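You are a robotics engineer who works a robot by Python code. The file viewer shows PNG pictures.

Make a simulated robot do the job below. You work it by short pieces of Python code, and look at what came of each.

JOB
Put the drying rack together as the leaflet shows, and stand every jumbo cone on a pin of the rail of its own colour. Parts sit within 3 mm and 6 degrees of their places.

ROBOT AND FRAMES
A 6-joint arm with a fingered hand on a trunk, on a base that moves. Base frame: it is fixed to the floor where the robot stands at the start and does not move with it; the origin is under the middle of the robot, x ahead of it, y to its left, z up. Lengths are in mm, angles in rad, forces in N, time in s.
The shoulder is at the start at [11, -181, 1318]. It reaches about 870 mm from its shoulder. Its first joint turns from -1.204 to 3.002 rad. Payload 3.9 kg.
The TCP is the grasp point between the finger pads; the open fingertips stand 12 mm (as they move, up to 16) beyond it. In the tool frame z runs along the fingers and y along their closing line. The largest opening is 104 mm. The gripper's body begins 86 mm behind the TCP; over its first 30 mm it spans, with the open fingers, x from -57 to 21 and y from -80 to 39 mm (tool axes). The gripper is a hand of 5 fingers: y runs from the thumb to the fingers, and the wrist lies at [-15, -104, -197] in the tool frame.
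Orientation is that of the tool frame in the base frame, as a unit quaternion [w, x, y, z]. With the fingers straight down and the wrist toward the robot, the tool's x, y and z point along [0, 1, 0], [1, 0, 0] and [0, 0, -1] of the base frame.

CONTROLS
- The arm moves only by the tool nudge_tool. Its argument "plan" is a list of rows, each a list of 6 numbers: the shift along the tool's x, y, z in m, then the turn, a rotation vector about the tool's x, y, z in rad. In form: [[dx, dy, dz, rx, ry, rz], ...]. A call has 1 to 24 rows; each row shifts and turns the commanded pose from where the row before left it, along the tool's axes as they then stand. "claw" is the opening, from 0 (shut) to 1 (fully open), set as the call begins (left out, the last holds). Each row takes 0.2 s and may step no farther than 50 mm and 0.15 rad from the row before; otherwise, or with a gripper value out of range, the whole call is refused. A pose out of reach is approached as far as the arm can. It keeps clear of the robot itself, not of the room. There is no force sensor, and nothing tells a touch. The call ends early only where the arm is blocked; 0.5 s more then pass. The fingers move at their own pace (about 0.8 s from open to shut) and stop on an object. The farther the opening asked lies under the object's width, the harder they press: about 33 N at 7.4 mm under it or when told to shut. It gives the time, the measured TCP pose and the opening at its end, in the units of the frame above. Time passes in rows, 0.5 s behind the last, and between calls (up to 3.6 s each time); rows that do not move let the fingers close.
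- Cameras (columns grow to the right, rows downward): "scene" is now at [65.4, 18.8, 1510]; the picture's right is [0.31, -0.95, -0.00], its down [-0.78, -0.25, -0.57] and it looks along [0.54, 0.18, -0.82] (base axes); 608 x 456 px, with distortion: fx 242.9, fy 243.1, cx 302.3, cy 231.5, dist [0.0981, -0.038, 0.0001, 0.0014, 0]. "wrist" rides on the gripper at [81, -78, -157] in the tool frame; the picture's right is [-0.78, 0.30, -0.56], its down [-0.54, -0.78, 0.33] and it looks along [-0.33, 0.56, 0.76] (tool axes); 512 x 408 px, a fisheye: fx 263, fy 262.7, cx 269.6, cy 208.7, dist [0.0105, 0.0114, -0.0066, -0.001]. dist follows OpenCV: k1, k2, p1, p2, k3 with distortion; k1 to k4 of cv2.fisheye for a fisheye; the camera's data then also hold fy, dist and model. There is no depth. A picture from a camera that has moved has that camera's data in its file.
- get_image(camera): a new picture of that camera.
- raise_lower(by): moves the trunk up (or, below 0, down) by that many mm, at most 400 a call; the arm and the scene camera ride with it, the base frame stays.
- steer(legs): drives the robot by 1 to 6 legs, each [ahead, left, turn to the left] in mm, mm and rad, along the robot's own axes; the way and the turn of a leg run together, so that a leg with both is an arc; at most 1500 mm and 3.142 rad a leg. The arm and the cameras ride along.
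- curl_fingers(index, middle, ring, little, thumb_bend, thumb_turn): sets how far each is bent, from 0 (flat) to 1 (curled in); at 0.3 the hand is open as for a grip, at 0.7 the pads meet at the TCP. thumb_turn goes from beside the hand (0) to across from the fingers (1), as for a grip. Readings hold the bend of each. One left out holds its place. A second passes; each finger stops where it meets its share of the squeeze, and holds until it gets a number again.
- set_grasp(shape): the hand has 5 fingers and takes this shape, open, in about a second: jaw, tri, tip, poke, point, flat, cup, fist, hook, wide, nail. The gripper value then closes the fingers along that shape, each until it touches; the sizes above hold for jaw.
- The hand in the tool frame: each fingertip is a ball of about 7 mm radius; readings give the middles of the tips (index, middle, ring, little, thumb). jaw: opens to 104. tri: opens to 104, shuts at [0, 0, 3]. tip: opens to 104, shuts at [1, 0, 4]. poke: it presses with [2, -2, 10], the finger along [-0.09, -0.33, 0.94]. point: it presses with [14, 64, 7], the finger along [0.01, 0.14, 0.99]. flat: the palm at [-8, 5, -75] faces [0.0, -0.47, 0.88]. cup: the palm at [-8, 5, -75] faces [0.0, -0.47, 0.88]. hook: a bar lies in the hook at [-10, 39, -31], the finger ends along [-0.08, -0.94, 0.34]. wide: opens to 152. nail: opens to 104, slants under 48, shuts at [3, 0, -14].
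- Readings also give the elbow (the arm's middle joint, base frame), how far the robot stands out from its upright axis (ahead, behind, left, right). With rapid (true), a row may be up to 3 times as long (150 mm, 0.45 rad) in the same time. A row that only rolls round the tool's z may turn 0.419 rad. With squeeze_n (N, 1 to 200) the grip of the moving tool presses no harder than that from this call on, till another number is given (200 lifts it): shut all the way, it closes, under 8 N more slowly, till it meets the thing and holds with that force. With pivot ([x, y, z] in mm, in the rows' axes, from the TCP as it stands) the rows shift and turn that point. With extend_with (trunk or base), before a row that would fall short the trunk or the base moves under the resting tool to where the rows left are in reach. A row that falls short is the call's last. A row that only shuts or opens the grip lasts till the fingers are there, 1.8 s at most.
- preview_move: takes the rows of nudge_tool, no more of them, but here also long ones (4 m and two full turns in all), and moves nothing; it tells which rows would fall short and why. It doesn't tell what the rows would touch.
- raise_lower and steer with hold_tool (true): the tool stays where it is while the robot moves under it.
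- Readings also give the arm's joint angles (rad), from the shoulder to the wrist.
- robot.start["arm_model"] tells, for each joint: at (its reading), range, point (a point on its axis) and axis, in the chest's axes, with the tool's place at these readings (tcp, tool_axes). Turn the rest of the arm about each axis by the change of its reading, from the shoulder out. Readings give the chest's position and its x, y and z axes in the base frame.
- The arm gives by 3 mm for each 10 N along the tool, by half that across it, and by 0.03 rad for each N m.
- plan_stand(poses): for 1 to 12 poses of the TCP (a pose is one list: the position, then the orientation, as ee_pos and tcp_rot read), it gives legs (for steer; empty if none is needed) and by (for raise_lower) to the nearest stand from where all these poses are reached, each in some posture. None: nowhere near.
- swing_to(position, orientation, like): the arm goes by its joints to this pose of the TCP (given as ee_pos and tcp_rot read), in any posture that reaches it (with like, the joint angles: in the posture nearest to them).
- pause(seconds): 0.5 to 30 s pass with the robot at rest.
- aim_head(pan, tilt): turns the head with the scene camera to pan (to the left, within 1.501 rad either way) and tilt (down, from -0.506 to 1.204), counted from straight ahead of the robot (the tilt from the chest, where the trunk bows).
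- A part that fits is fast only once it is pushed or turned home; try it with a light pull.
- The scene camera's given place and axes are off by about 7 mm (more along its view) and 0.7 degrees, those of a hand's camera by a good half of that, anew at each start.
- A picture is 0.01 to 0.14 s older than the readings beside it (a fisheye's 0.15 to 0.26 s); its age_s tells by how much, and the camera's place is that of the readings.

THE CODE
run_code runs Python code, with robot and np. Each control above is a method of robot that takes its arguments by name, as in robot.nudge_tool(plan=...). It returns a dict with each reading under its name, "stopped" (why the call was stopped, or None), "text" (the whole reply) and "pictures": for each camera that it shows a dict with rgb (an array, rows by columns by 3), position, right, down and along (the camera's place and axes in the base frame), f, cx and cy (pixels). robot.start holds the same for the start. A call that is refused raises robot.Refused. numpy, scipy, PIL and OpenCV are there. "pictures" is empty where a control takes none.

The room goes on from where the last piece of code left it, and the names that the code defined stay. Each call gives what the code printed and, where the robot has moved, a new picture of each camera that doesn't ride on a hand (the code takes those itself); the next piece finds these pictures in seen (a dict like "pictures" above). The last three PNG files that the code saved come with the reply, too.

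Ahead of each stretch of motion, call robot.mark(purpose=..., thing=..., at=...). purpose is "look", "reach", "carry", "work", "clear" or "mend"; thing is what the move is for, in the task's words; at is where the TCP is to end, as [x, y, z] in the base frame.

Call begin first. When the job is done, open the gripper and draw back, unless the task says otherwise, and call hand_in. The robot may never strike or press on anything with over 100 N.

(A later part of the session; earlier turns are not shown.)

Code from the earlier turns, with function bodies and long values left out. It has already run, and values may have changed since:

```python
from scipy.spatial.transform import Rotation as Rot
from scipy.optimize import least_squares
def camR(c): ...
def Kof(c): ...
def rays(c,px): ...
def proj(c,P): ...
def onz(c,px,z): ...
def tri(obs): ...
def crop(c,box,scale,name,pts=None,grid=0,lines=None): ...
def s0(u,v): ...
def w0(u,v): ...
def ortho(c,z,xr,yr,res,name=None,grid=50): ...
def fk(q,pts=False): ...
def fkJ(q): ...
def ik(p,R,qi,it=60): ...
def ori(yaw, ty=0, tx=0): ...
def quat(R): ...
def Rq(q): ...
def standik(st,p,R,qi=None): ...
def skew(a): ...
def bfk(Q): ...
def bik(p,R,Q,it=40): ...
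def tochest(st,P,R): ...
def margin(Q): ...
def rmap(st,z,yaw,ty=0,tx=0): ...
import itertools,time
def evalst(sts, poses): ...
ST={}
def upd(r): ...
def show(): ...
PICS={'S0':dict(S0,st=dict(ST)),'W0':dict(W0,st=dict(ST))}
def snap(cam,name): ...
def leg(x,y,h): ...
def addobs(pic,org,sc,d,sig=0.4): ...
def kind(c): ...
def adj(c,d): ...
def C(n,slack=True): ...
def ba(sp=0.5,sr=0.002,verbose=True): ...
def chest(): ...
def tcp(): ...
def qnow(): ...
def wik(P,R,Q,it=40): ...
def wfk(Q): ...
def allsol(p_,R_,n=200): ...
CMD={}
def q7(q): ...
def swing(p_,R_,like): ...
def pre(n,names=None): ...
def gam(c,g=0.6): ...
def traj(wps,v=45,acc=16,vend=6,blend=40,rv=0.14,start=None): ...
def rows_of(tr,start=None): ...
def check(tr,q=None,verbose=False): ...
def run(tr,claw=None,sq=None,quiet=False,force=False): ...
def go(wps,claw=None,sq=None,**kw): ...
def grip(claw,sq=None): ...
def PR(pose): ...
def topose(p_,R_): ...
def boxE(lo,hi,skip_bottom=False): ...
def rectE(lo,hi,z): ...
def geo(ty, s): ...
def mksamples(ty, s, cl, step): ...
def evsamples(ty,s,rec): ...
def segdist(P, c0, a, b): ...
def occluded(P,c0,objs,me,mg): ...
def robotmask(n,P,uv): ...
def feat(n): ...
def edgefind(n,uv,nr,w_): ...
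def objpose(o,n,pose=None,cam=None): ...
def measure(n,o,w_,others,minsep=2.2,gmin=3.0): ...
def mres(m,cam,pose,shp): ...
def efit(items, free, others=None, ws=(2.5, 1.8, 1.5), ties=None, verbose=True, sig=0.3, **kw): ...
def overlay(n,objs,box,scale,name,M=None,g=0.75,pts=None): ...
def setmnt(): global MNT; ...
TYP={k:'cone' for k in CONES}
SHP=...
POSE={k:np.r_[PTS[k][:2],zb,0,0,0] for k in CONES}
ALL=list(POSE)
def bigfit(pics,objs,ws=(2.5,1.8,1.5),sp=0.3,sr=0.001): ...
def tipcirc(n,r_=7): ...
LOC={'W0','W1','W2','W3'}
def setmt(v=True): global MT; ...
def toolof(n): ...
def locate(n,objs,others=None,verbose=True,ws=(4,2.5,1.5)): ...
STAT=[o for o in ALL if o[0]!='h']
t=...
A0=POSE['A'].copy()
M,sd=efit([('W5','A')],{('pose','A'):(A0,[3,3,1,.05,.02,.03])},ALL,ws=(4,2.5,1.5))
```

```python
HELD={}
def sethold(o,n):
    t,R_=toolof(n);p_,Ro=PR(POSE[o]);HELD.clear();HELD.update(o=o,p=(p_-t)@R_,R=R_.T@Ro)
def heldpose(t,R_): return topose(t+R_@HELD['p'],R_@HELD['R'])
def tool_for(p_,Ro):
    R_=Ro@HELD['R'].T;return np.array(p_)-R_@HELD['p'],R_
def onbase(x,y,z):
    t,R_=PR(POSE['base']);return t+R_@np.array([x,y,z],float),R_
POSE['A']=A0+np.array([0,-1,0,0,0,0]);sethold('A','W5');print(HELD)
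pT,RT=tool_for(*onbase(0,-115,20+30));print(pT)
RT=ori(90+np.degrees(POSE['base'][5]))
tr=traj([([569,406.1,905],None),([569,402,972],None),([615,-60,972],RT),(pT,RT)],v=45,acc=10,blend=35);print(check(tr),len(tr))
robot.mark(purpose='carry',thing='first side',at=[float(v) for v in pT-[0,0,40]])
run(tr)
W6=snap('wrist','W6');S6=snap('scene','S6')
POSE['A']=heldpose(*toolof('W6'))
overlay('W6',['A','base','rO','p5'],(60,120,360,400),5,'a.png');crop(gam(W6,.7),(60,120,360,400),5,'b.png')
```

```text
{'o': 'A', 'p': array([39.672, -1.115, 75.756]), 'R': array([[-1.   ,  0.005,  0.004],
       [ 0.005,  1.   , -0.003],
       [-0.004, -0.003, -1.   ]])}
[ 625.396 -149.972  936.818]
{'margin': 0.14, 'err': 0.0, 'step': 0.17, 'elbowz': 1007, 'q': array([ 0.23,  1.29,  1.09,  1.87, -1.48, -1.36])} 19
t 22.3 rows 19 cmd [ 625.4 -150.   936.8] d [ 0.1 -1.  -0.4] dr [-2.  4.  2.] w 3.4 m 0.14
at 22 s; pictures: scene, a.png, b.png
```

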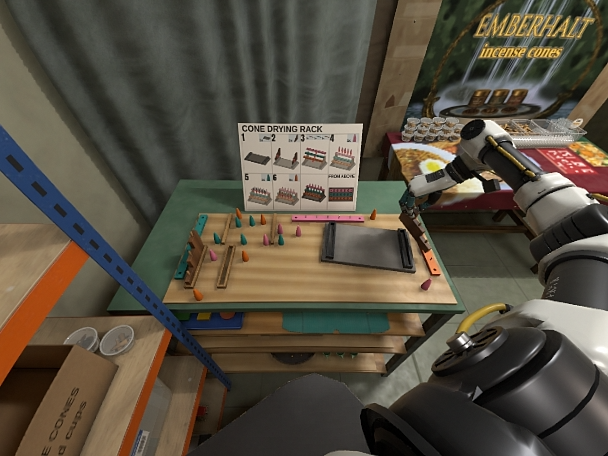

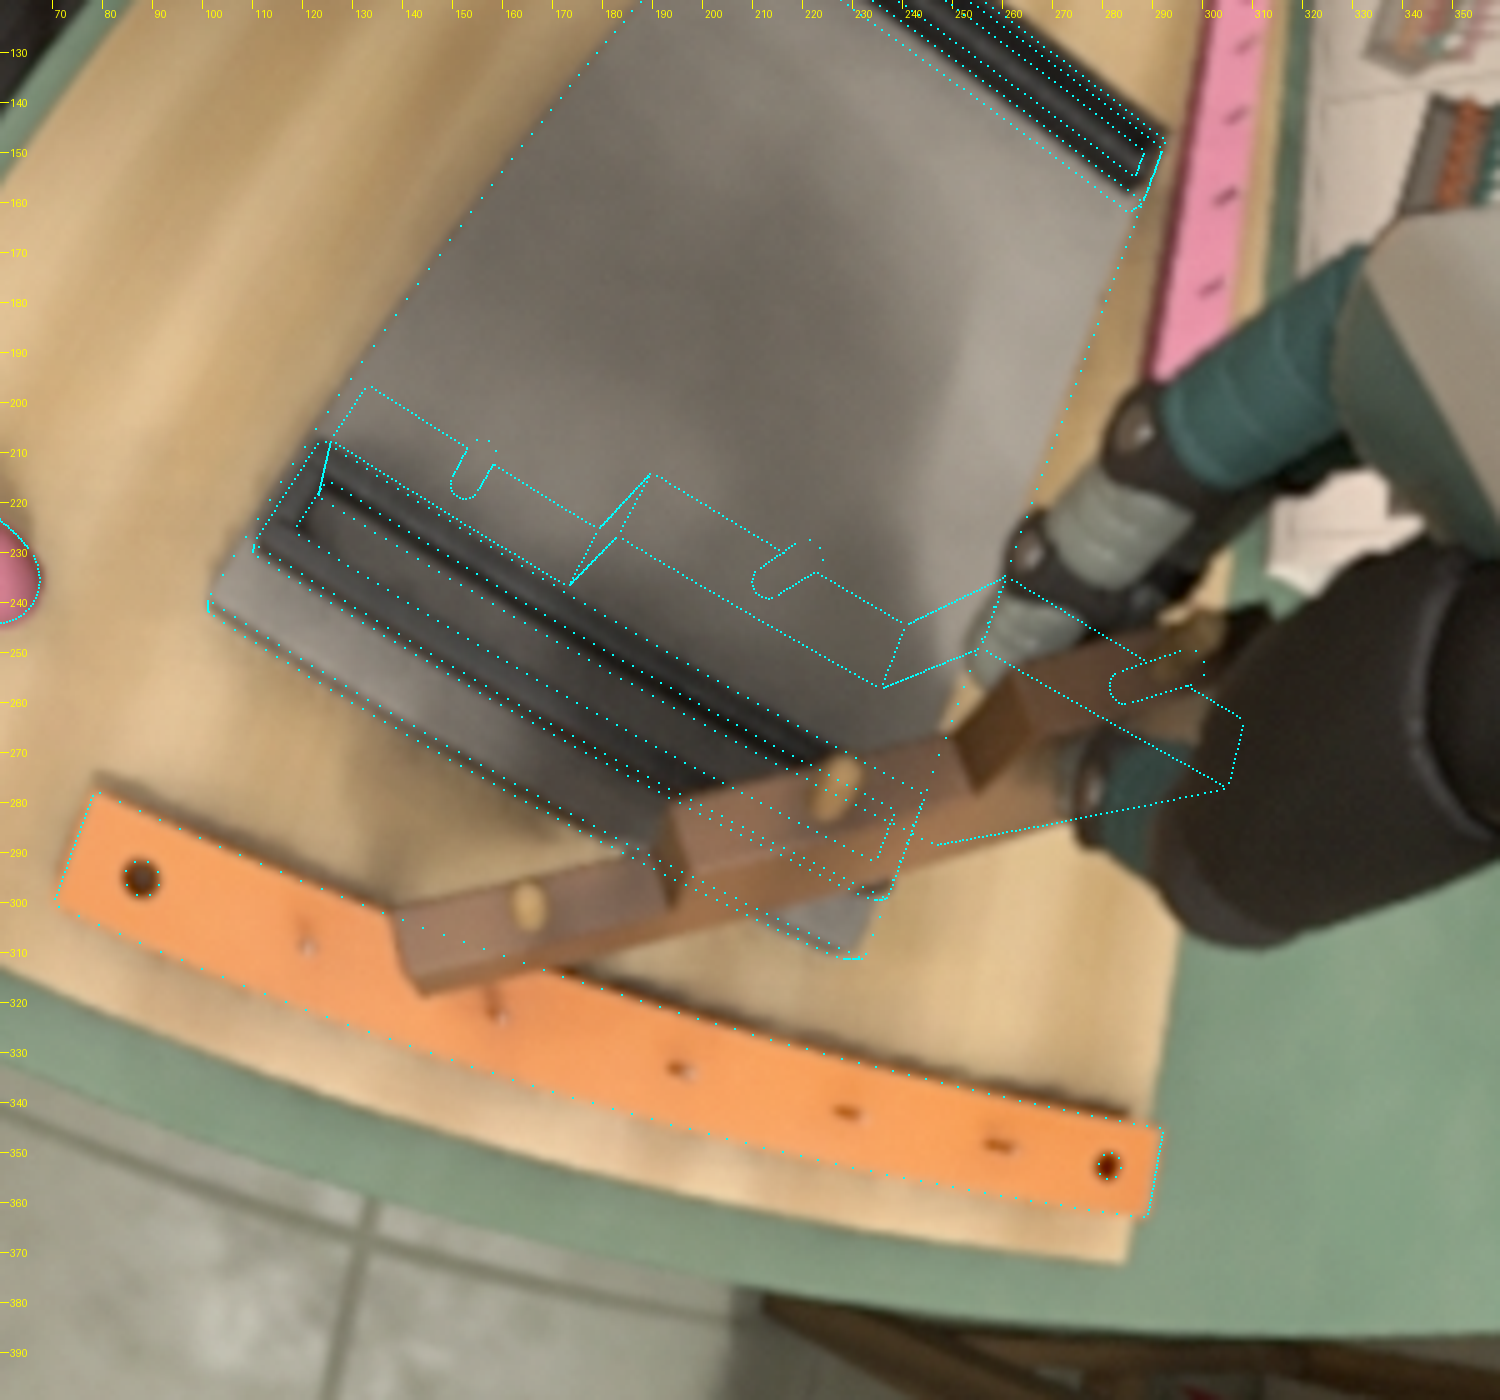

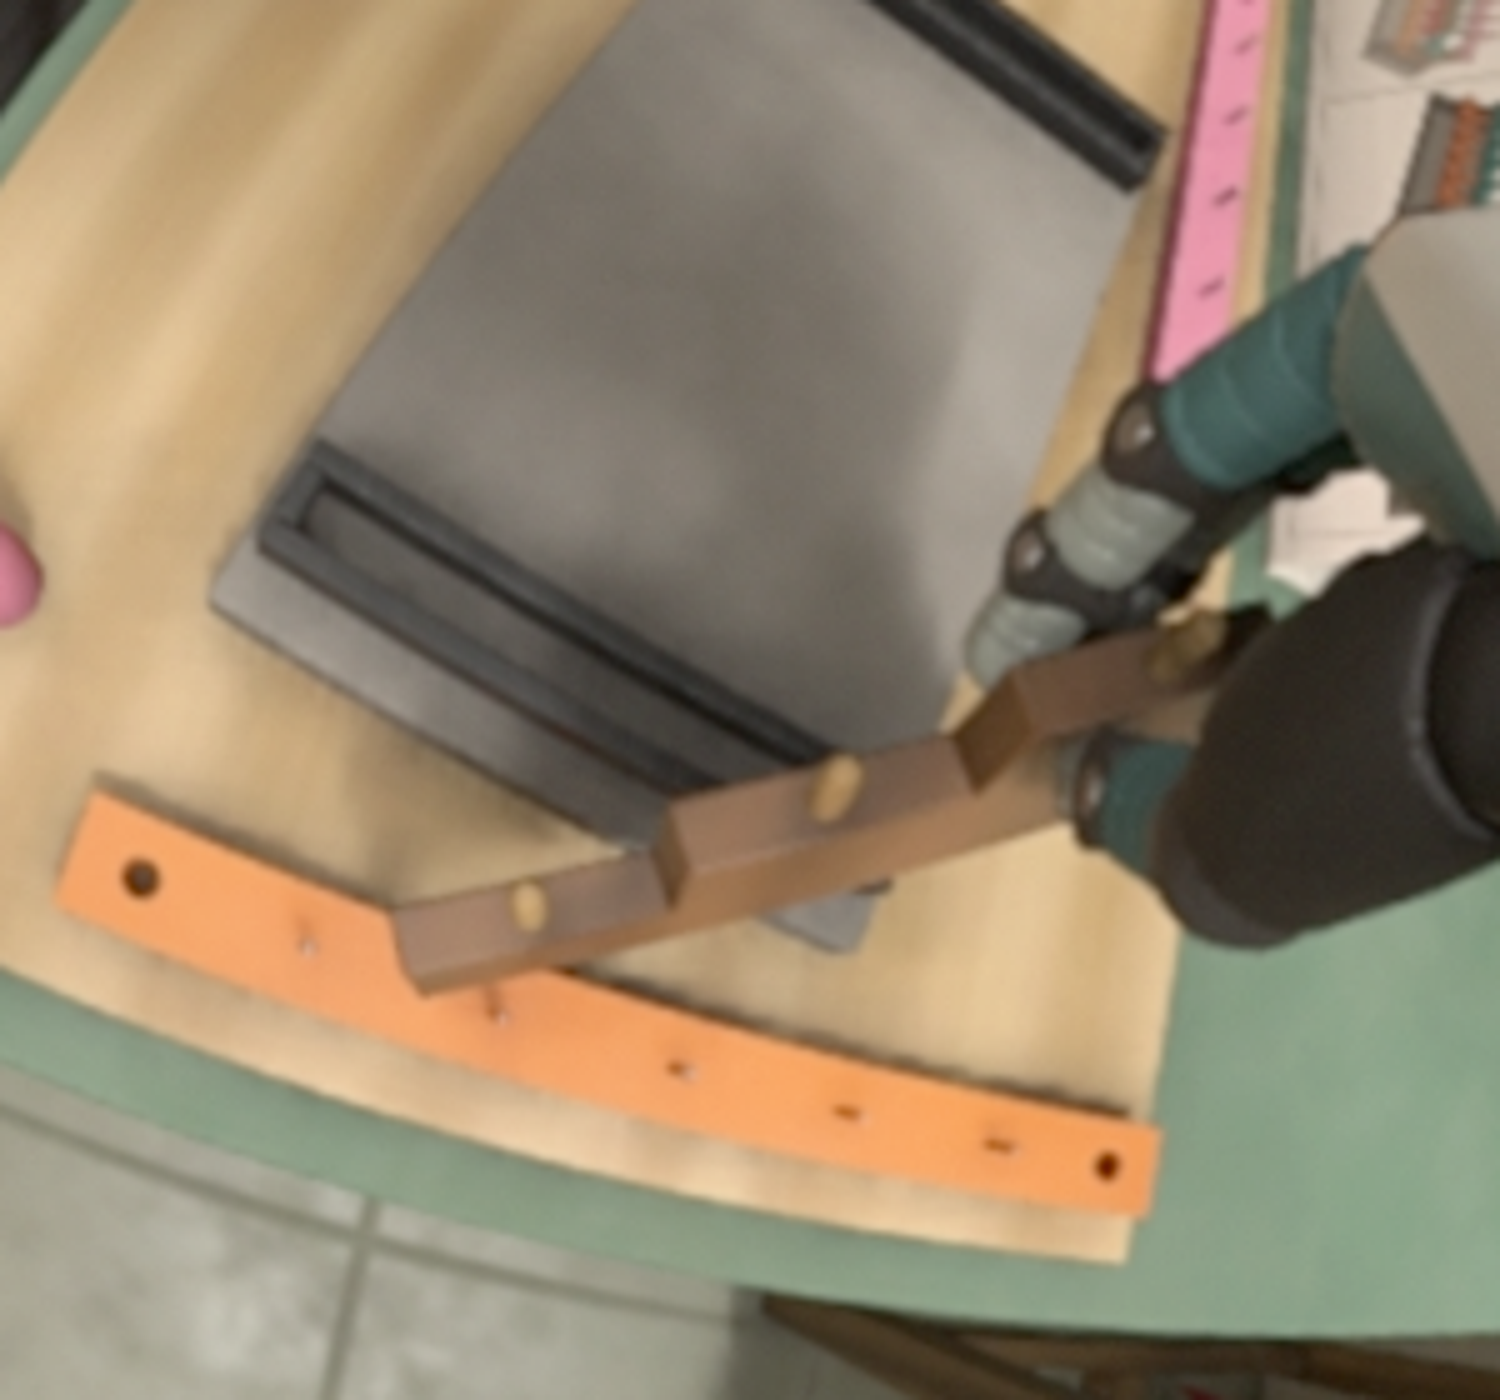

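```python
print(ST['fingertips'],ST['bend'],PICS['W5']['st']['bend'])
locate('W6',['rO','p5','board','rP','leaf','p4','p3','t5','p2'],others=['base'])
c=C('W6');px=lambda u,v:(60+u/5-.5,120+v/5-.5)
loc=np.array([[-46,0,45],[0,0,75],[46,0,105],[-69,6,30],[-69,-6,30],[-23,6,60],[-23,-6,60],[23,6,60],[23,-6,60],[23,6,90],[23,-6,90]],float)
im_=np.array([px(*a) for a in((529,899),(845,770),(1208,630),(392,912),(410,982),(668,803),(692,868),(954,738),(978,792),(1012,668),(1035,735))])
def f(x):
    t,R_=PR(x);return (proj(c,loc@R_.T+t)-im_).ravel()
x0=POSE['A'].copy();x0[5]+=0.7;x0[:2]+=[8,-25]
so=least_squares(f,x0,loss='soft_l1');print(so.x,np.abs(so.fun).round(1));POSE['A']=so.x
SHP['side'][:]=[46,11.8,30,30,2.5,15,46]
M,sd=efit([('W6','A'),('S6','A')],{('pose','A'):(POSE['A'].copy(),[5,5,5,.1,.1,.1])},[],ws=(2.5,1.5))
sethold('A','W6');print(HELD)
for f_ in ST['fingertips']:print(((np.array(f_)-HELD['p'])@HELD['R']).round(1))
overlay('W6',['A'],(120,190,340,340),7,'a.png',M);overlay('S6',['A'],(370,160,470,290),10,'b.png',M)
```

```text
[[8.8, 4.5, 3.2], [-8.4, 11.6, 5.0], [-24.8, -5.0, -66.3], [-36.5, -5.9, -70.2], [-11.2, -9.6, 1.0]] [0.71, 0.66, 1.0, 1.0, 0.66, 1.0] [0.68, 0.69, 0.97, 0.98, 0.66, 1.0]
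('slk', 'W6') [-0.4 -1.2 -0.4 -2.5  2.  -1.2] +- [0.3 0.2 0.1 0.5 0.7 0.5]
W6 712 med 0.16; 
[ 623.118 -178.334  857.889   -0.11    -0.277    0.512] [0.6 0.4 0.2 1.  0.2 1.6 0.  0.5 0.3 0.3 0.4 0.1 0.1 2.1 0.5 0.6 0.2 2.4 0.7 1.1 0.8 1.2]
('pose', 'A') [ 621.5 -176.8  857.6  -86.8 -257.8  524.4] +- [0.1 0.1 0.3 2.9 3.2 1.9]
S6 47 med 0.58; W6 268 med 0.26; 
{'o': 'A', 'p': array([  0.013, -27.726,  80.63 ]), 'R': array([[-0.757,  0.596,  0.267],
       [ 0.628,  0.777,  0.043],
       [-0.182,  0.201, -0.963]])}
[27.7 14.7 78.3]
[44.8 10.4 72.3]
[ 59.8 -26.6 135.8]
[ 68.8 -35.1 136.4]
[34.4 -8.6 74.4]
at 22 s; pictures: a.png, b.png
```

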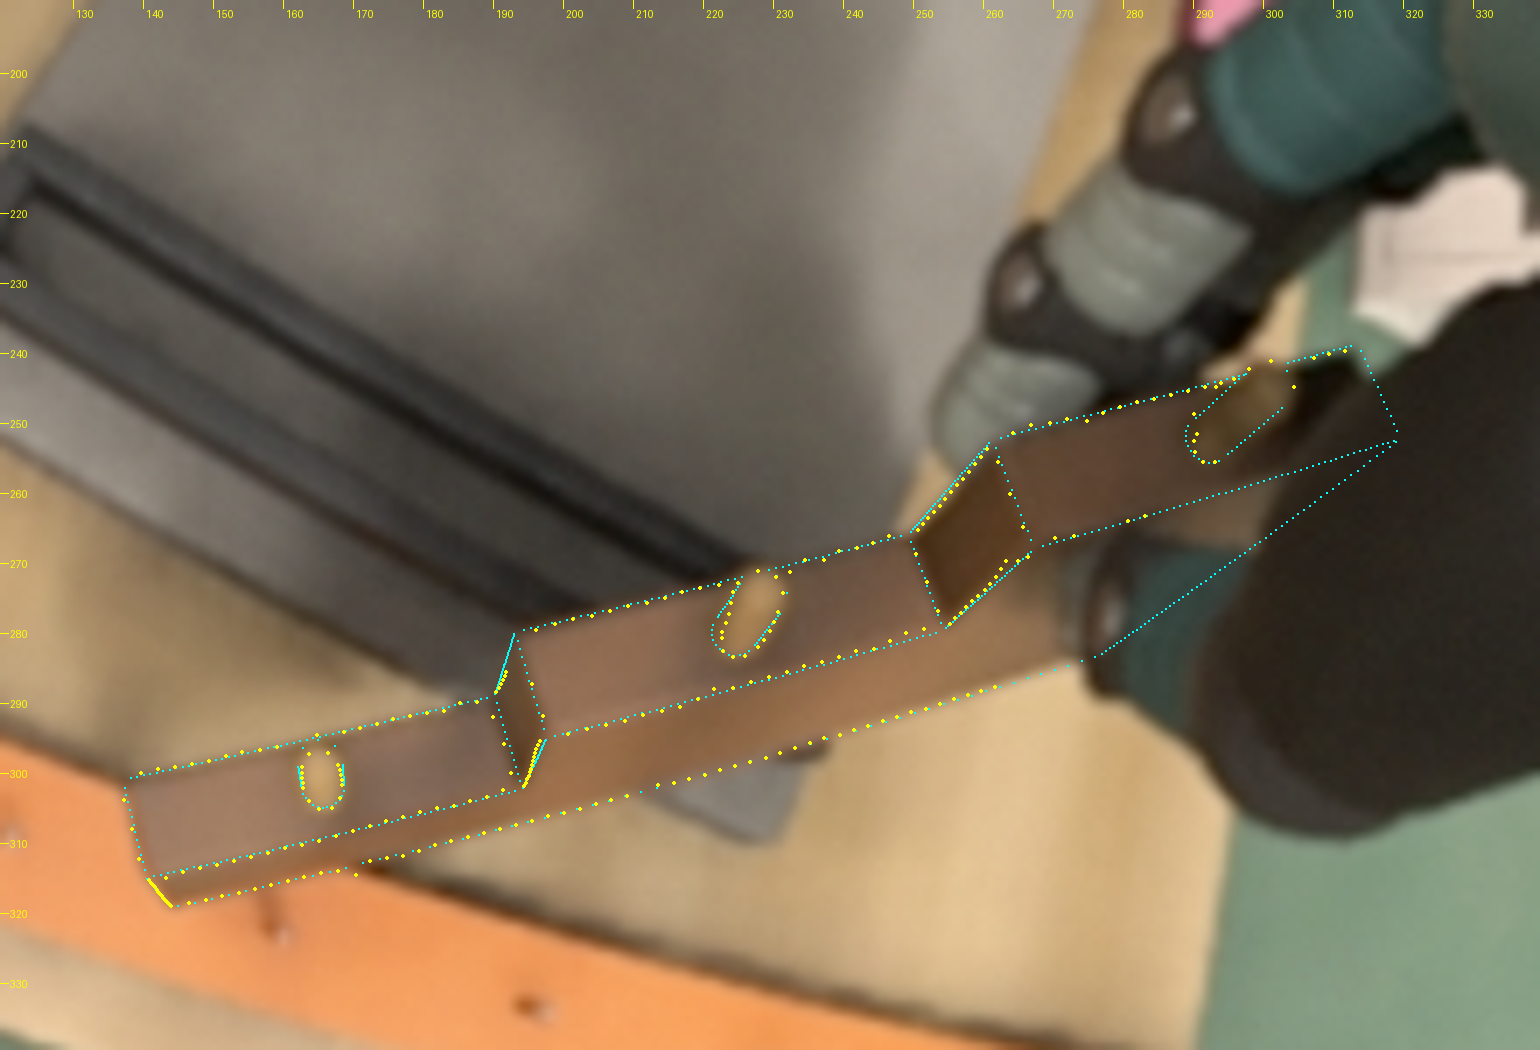

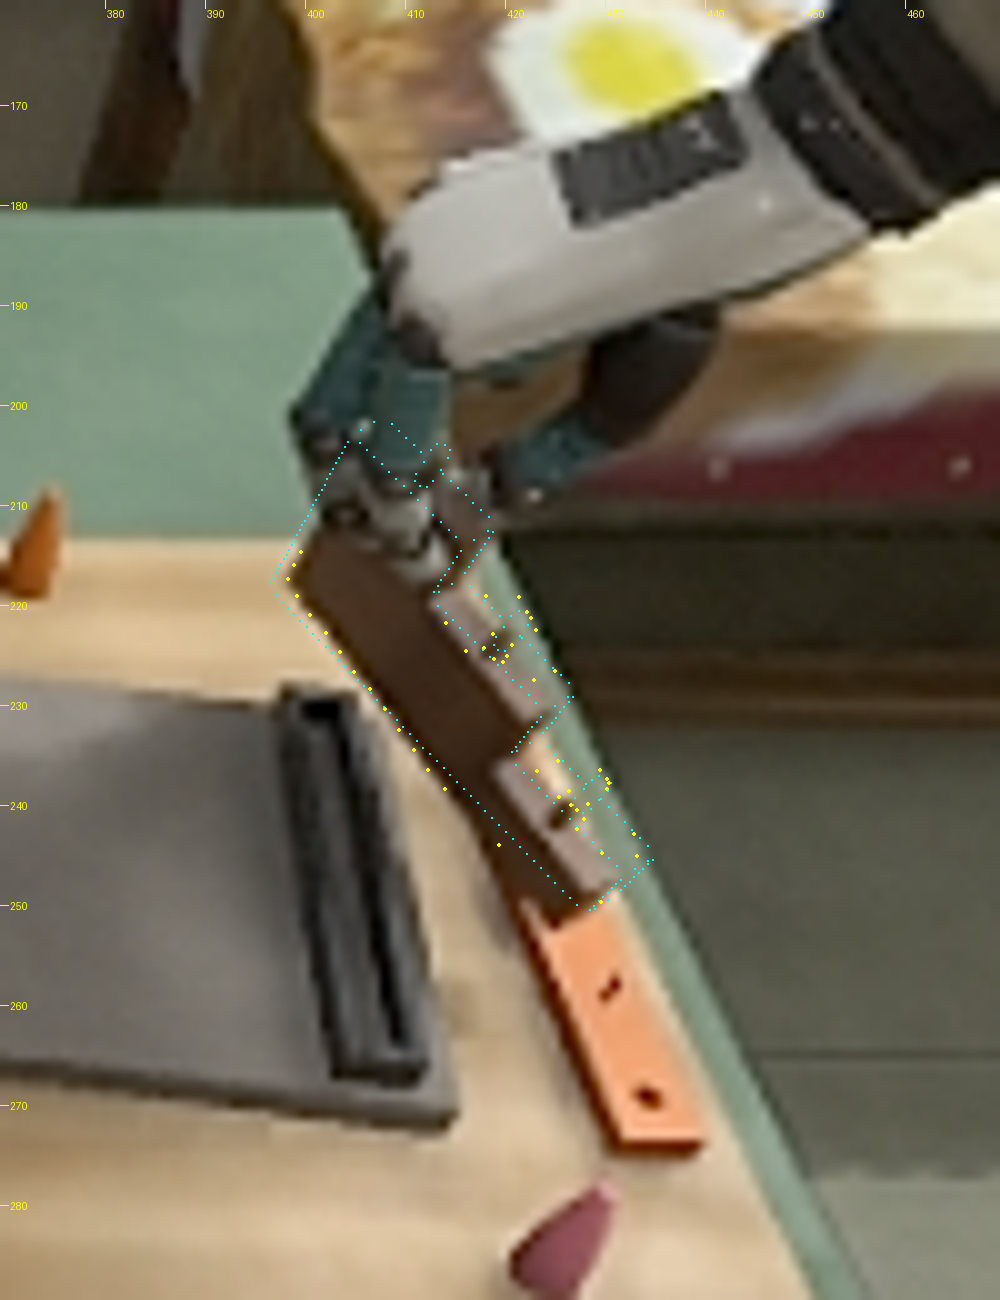

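```python
W7=snap('wrist','W7');S7=snap('scene','S7')
locate('W7',['rO','p5','board','rP','leaf','p4','p3','t5','p2'],others=['base','A'])
overlay('W7',['A'],(90,190,340,370),6,'a.png');overlay('S7',['A','base','rO'],(370,160,470,290),10,'b.png')
```

```text
('slk', 'W7') [-0.4 -1.2 -0.4 -2.5  1.9 -1.2] +- [0.3 0.2 0.1 0.5 0.7 0.5]
W7 708 med 0.16;
at 22 s; pictures: a.png, b.png
```

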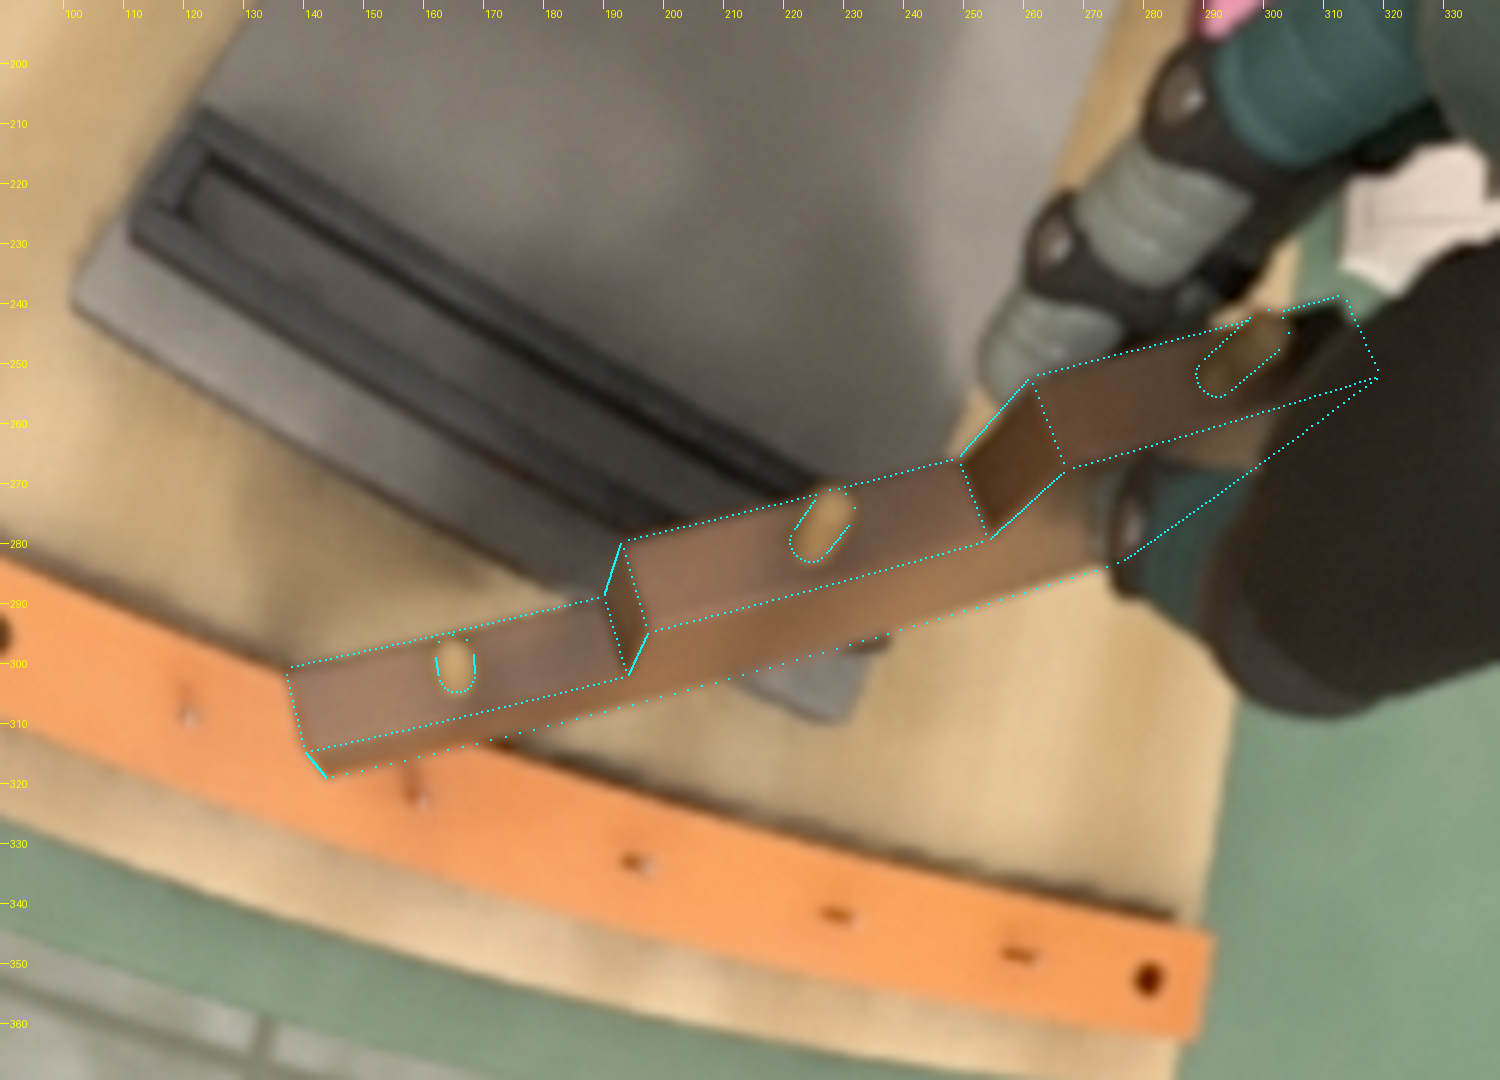

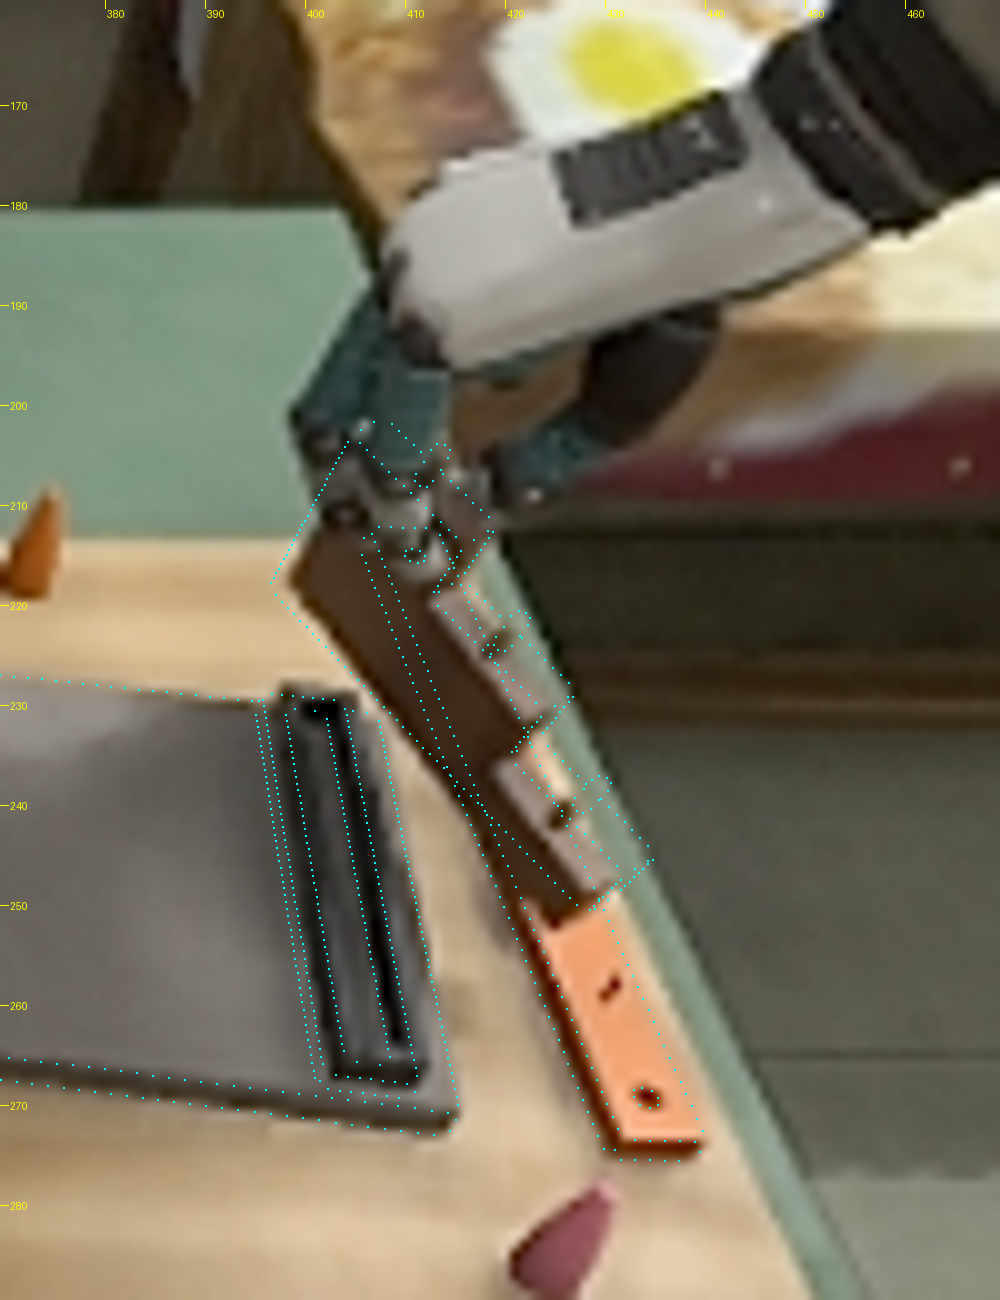

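```python
print(W6['age_s'],S6['age_s'],W7['age_s'],S7['age_s'])
r=upd(robot.pause(seconds=0.5));print(r['time'],r['fingertips'],r['grip_width'])
W8=snap('wrist','W8');S8=snap('scene','S8')
locate('W8',['rO','p5','board','rP','leaf','p4','p3','t5','p2'],others=['base','A'])
overlay('W8',['A'],(90,190,340,370),6,'a.png');overlay('S8',['A','base','rO'],(370,160,470,290),10,'b.png')
```

```text
0.243 0.024 0.243 0.024
22.8 [[11.5, 7.3, 3.9], [-9.9, 9.6, 4.4], [-24.8, -5.0, -66.3], [-36.5, -5.9, -70.2], [-5.3, -11.5, 1.8]] 3.4
('slk', 'W8') [-0.5 -1.5 -0.9 -2.7  2.1 -1.3] +- [0.3 0.2 0.1 0.5 0.7 0.5]
W8 700 med 0.16;
at 23 s; pictures: scene, a.png, b.png
```

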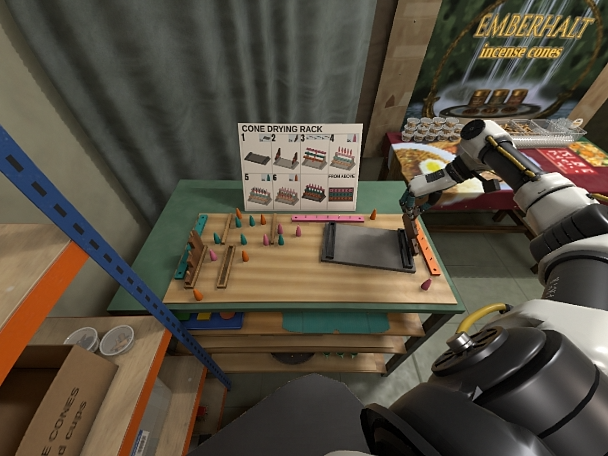

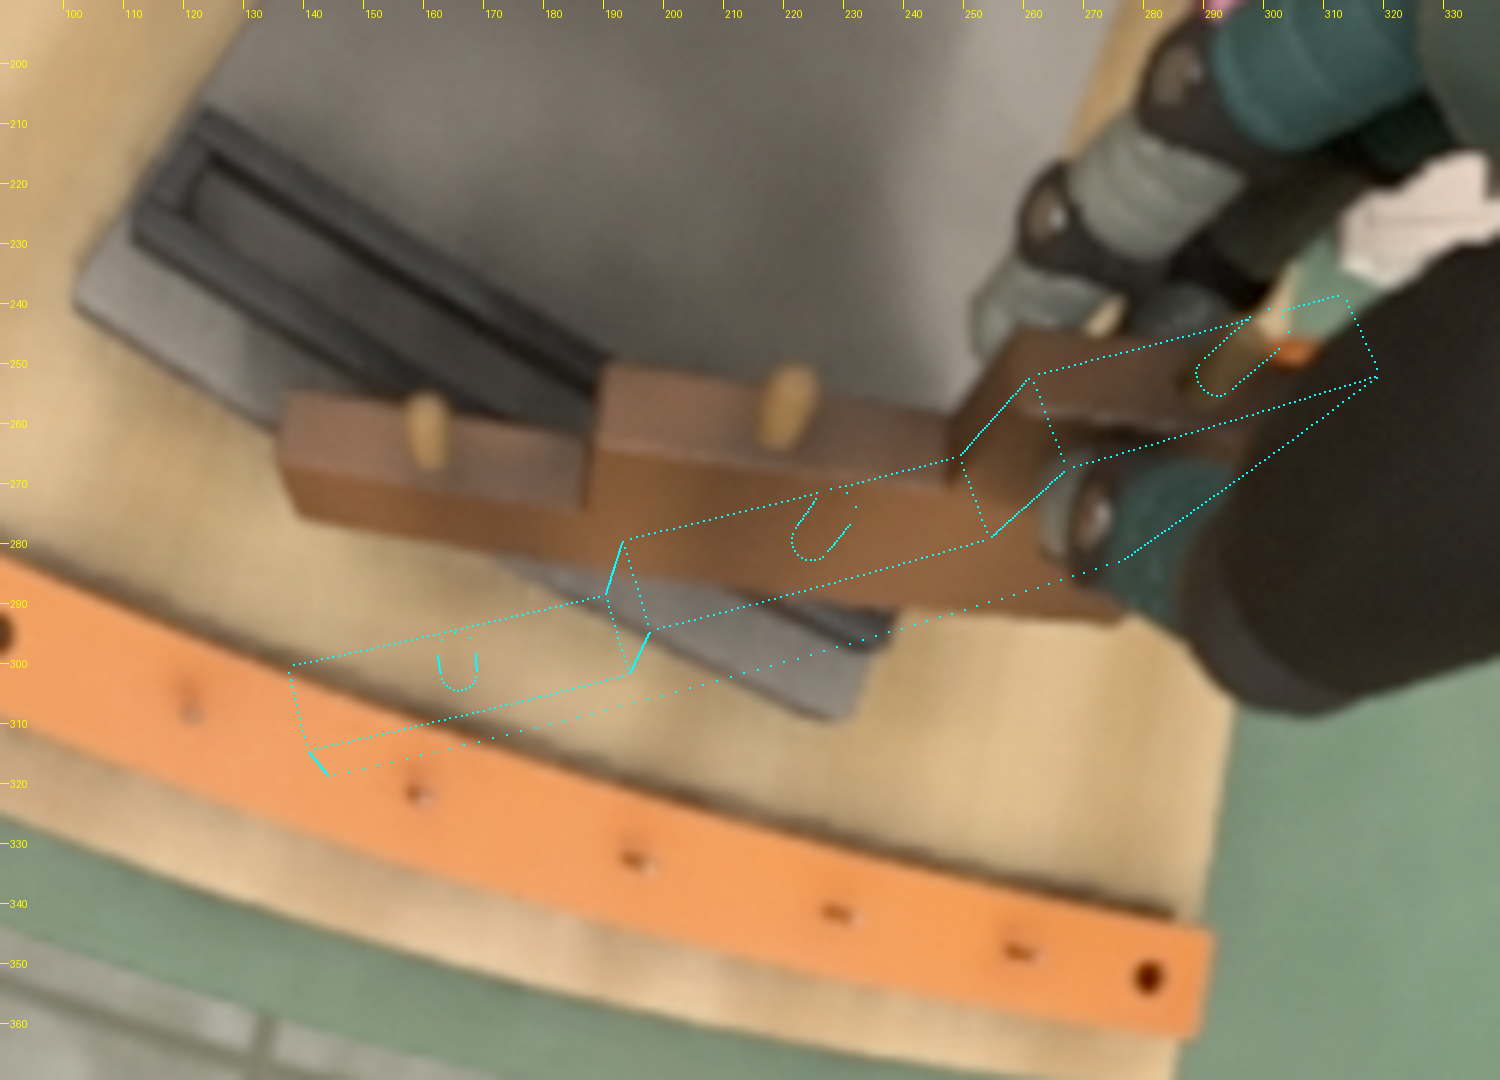

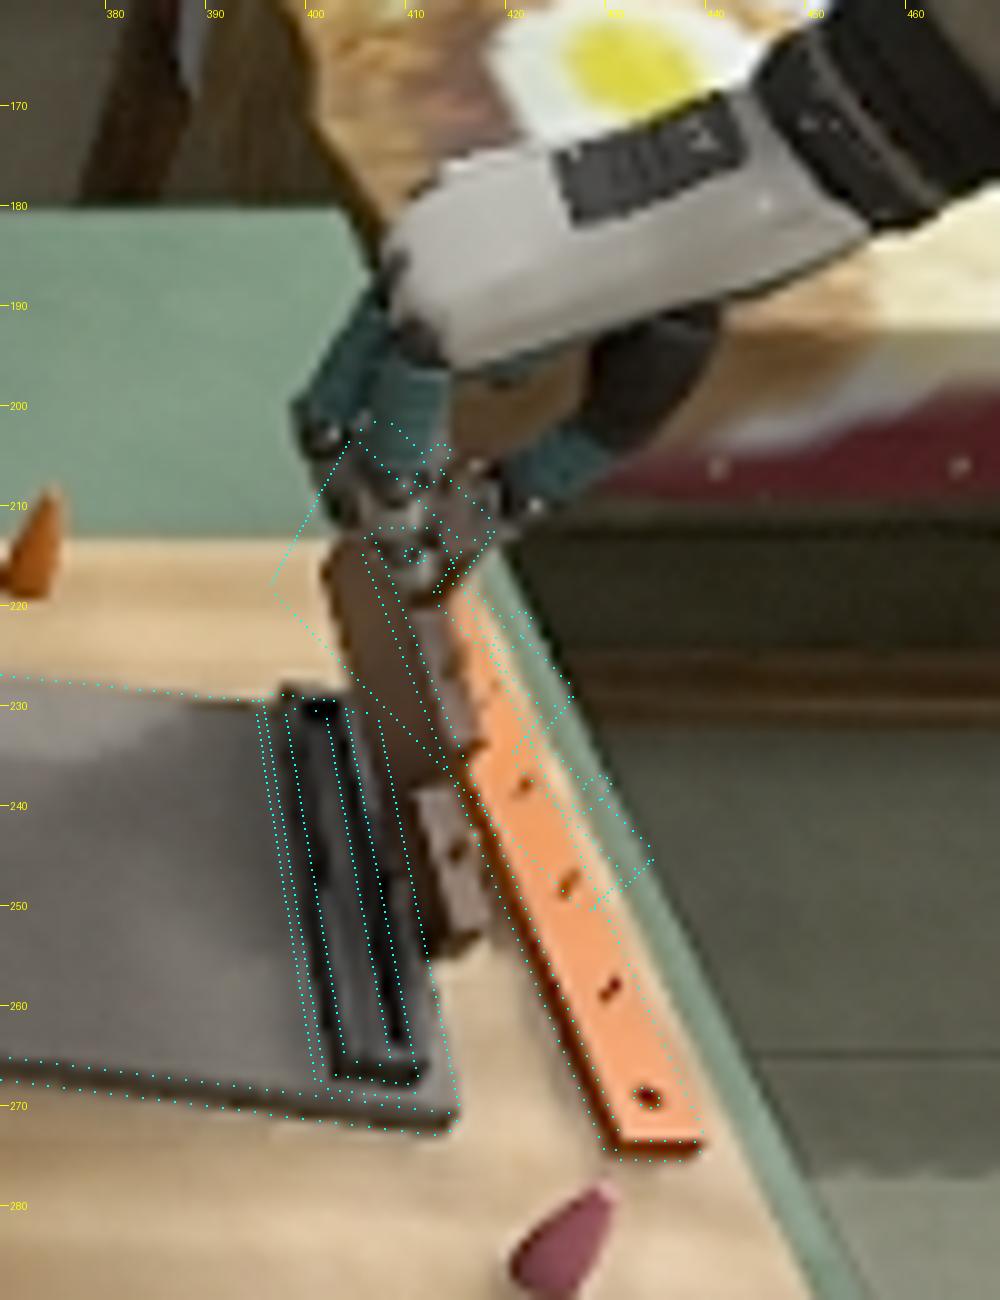

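```python
robot.mark(purpose='mend',thing='first side',at=[float(v) for v in CMD['p']])
r=upd(robot.nudge_tool(plan=[[0]*6],squeeze_n=12));print(r['time'],r['fingertips'],r['grip_width'])
W9=snap('wrist','W9')
r=upd(robot.pause(seconds=0.5));print(r['time'],r['fingertips'],r['grip_width'])
W10=snap('wrist','W10');S10=snap('scene','S10')
crop(gam(W9,.75),(90,170,340,350),4,'a.png');crop(gam(W10,.75),(90,170,340,350),4,'b.png')
```

```text
23.5 [[7.2, 8.9, 3.3], [-8.3, 7.1, 3.3], [-24.8, -5.0, -66.3], [-36.5, -5.9, -70.2], [4.4, -12.8, 3.4]] 5.2
24.0 [[9.1, 8.3, 3.5], [-8.3, 7.1, 3.3], [-24.8, -5.0, -66.3], [-36.5, -5.9, -70.2], [3.5, -13.8, 3.0]] 6.2
at 24 s; pictures: scene, a.png, b.png
```

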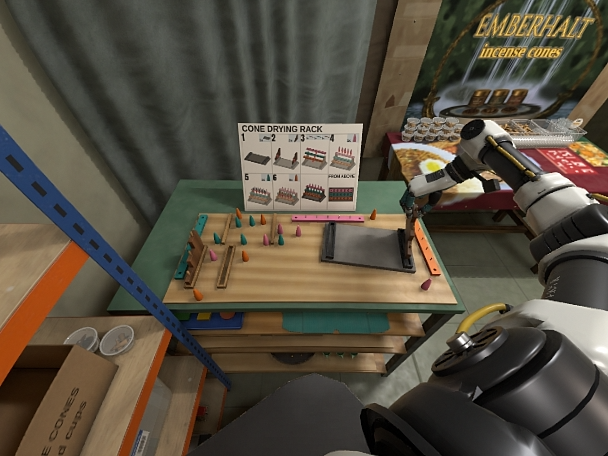

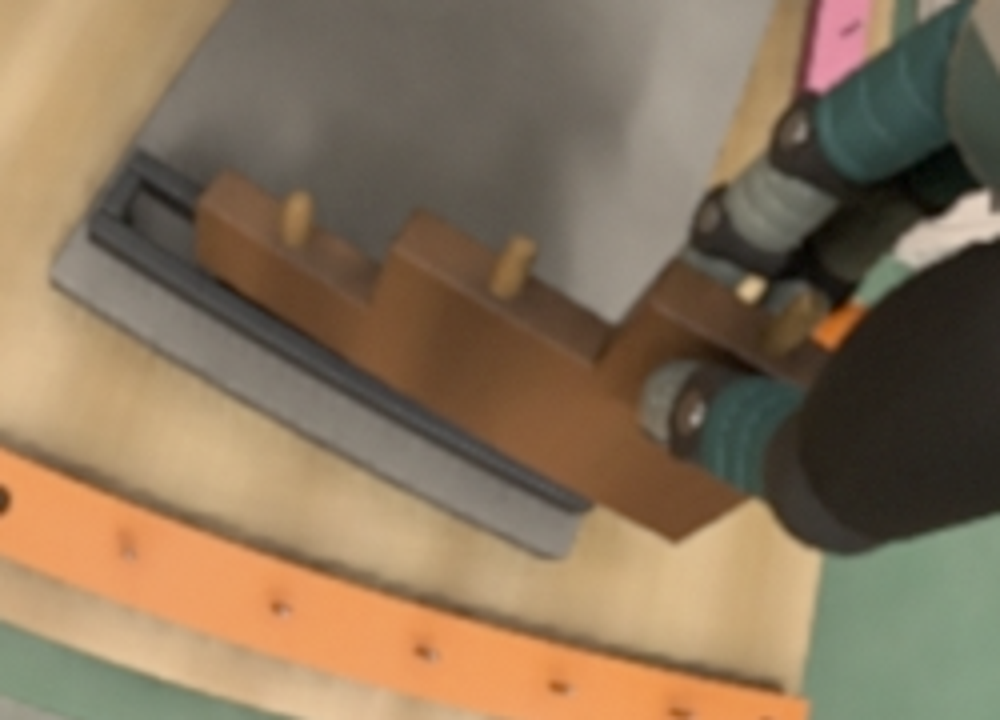

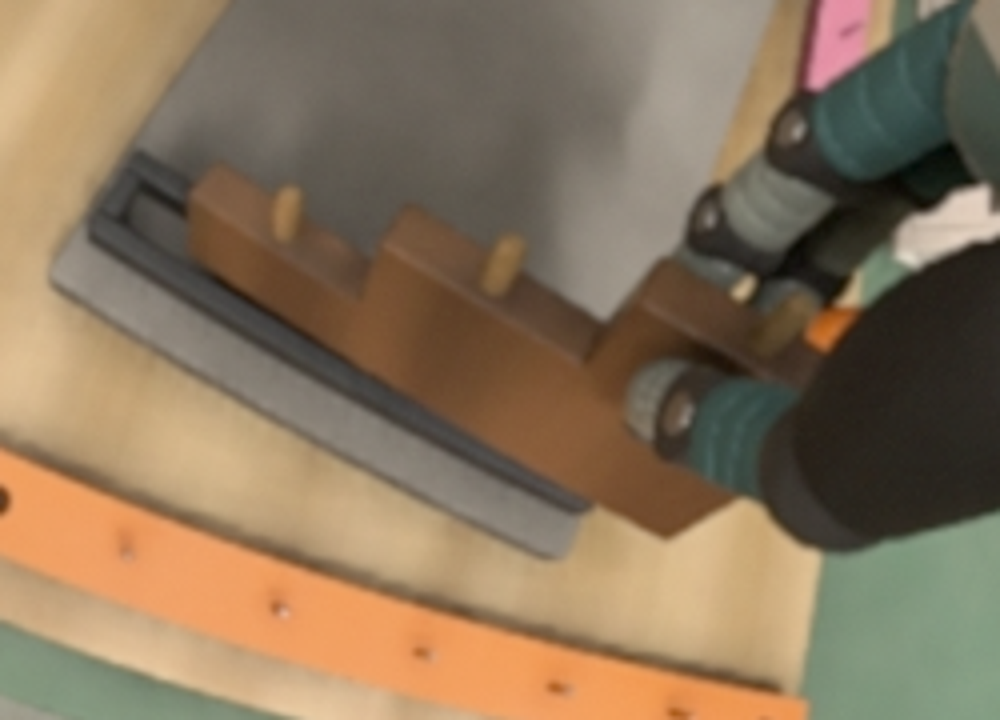

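```python
locate('W10',['rO','p5','board','rP','leaf','p4','p3','t5','p2'],others=['base','A'])
def pnp(n,o,loc,im_,x0):
    c=C(n)
    def f(x):
        t,R_=PR(x);return (proj(c,np.array(loc,float)@R_.T+t)-np.array(im_)).ravel()
    so=least_squares(f,x0,loss='soft_l1');POSE[o]=so.x;print(so.x.round(3),np.abs(so.fun).max().round(1))
px=lambda u,v:(90+u/4-.5,170+v/4-.5)
x0=POSE['A'].copy();x0[5]=-0.2
pnp('W10','A',[[-46,0,45],[0,0,75],[-69,6,30],[-69,-6,30],[-69,-6,0],[69,-6,0],[-23,6,60],[23,6,90],[23,-6,60]],[px(*a) for a in((291,195),(513,246),(218,164),(187,200),(193,257),(667,538),(407,204),(666,255),(584,366))],x0)
M,sd=efit([('W10','A')],{('pose','A'):(POSE['A'].copy(),[5,5,5,.1,.1,.1])},[],ws=(2.5,1.5))
sethold('A','W10');print(HELD)
for f_ in ST['fingertips']:print(((np.array(f_)-HELD['p'])@HELD['R']).round(1))
A10=POSE['A'].copy()
SHP['base'][:]=[160,280,10,230,152,25,10,140,13.5]
M2,sd=efit([(n,'base') for n in('W6','W2','W0','S2','S0','W1')],{('pose','base'):(POSE['base'].copy(),[2,2,.01,1e-5,1e-5,.02]),('shp','base'):(SHP['base'].copy(),[.3,.3,1,.05,2,2,1.5,2,1])},[],ws=(1.8,1.3,1.0))
overlay('W10',['A'],(90,170,340,350),6,'a.png',M);overlay('W6',['base'],(95,195,245,315),10,'b.png',M2,g=0.6);overlay('S10',['A','base','rO'],(370,180,450,290),10,'c.png')
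```

```text
('slk', 'W10') [-0.3 -1.4 -1.2 -3.1  1.5 -2.1] +- [0.3 0.2 0.1 0.5 0.7 0.5]
W10 703 med 0.16; 
[ 601.341 -152.233  852.829   -0.141   -0.181   -0.249] 1.4
('pose', 'A') [ 601.  -153.2  855.  -144.1 -189.  -262.4] +- [0.1 0.2 0.5 2.3 3.7 2.2]
W10 252 med 0.2; 
{'o': 'A', 'p': array([23.684, -6.805, 83.841]), 'R': array([[-0.97 , -0.123,  0.209],
       [-0.103,  0.989,  0.108],
       [-0.22 ,  0.084, -0.972]])}
[30.3 10.  76.7]
[47.3 11.  73.1]
[ 79.8  -4.8 136. ]
[ 92.1  -4.5 137.3]
[ 38.1 -11.2  73.6]
('pose', 'base') [ 602.1  -31.1  811.2   -0.     0.  -149.5] +- [0.1 0.1 0.  0.  0.  0.8]
('shp', 'base') [159.8 279.9  13.  230.  151.9  24.7   4.2 140.1  12.3] +- [0.2 0.2 0.2 0.  0.4 0.3 0.3 0.6 0.2]
S0 133 med 0.16; S2 160 med 0.14; W0 507 med 0.17; W1 105 med 0.24; W2 290 med 0.3; W6 264 med 0.26;
at 24 s; pictures: a.png, b.png, c.png
```

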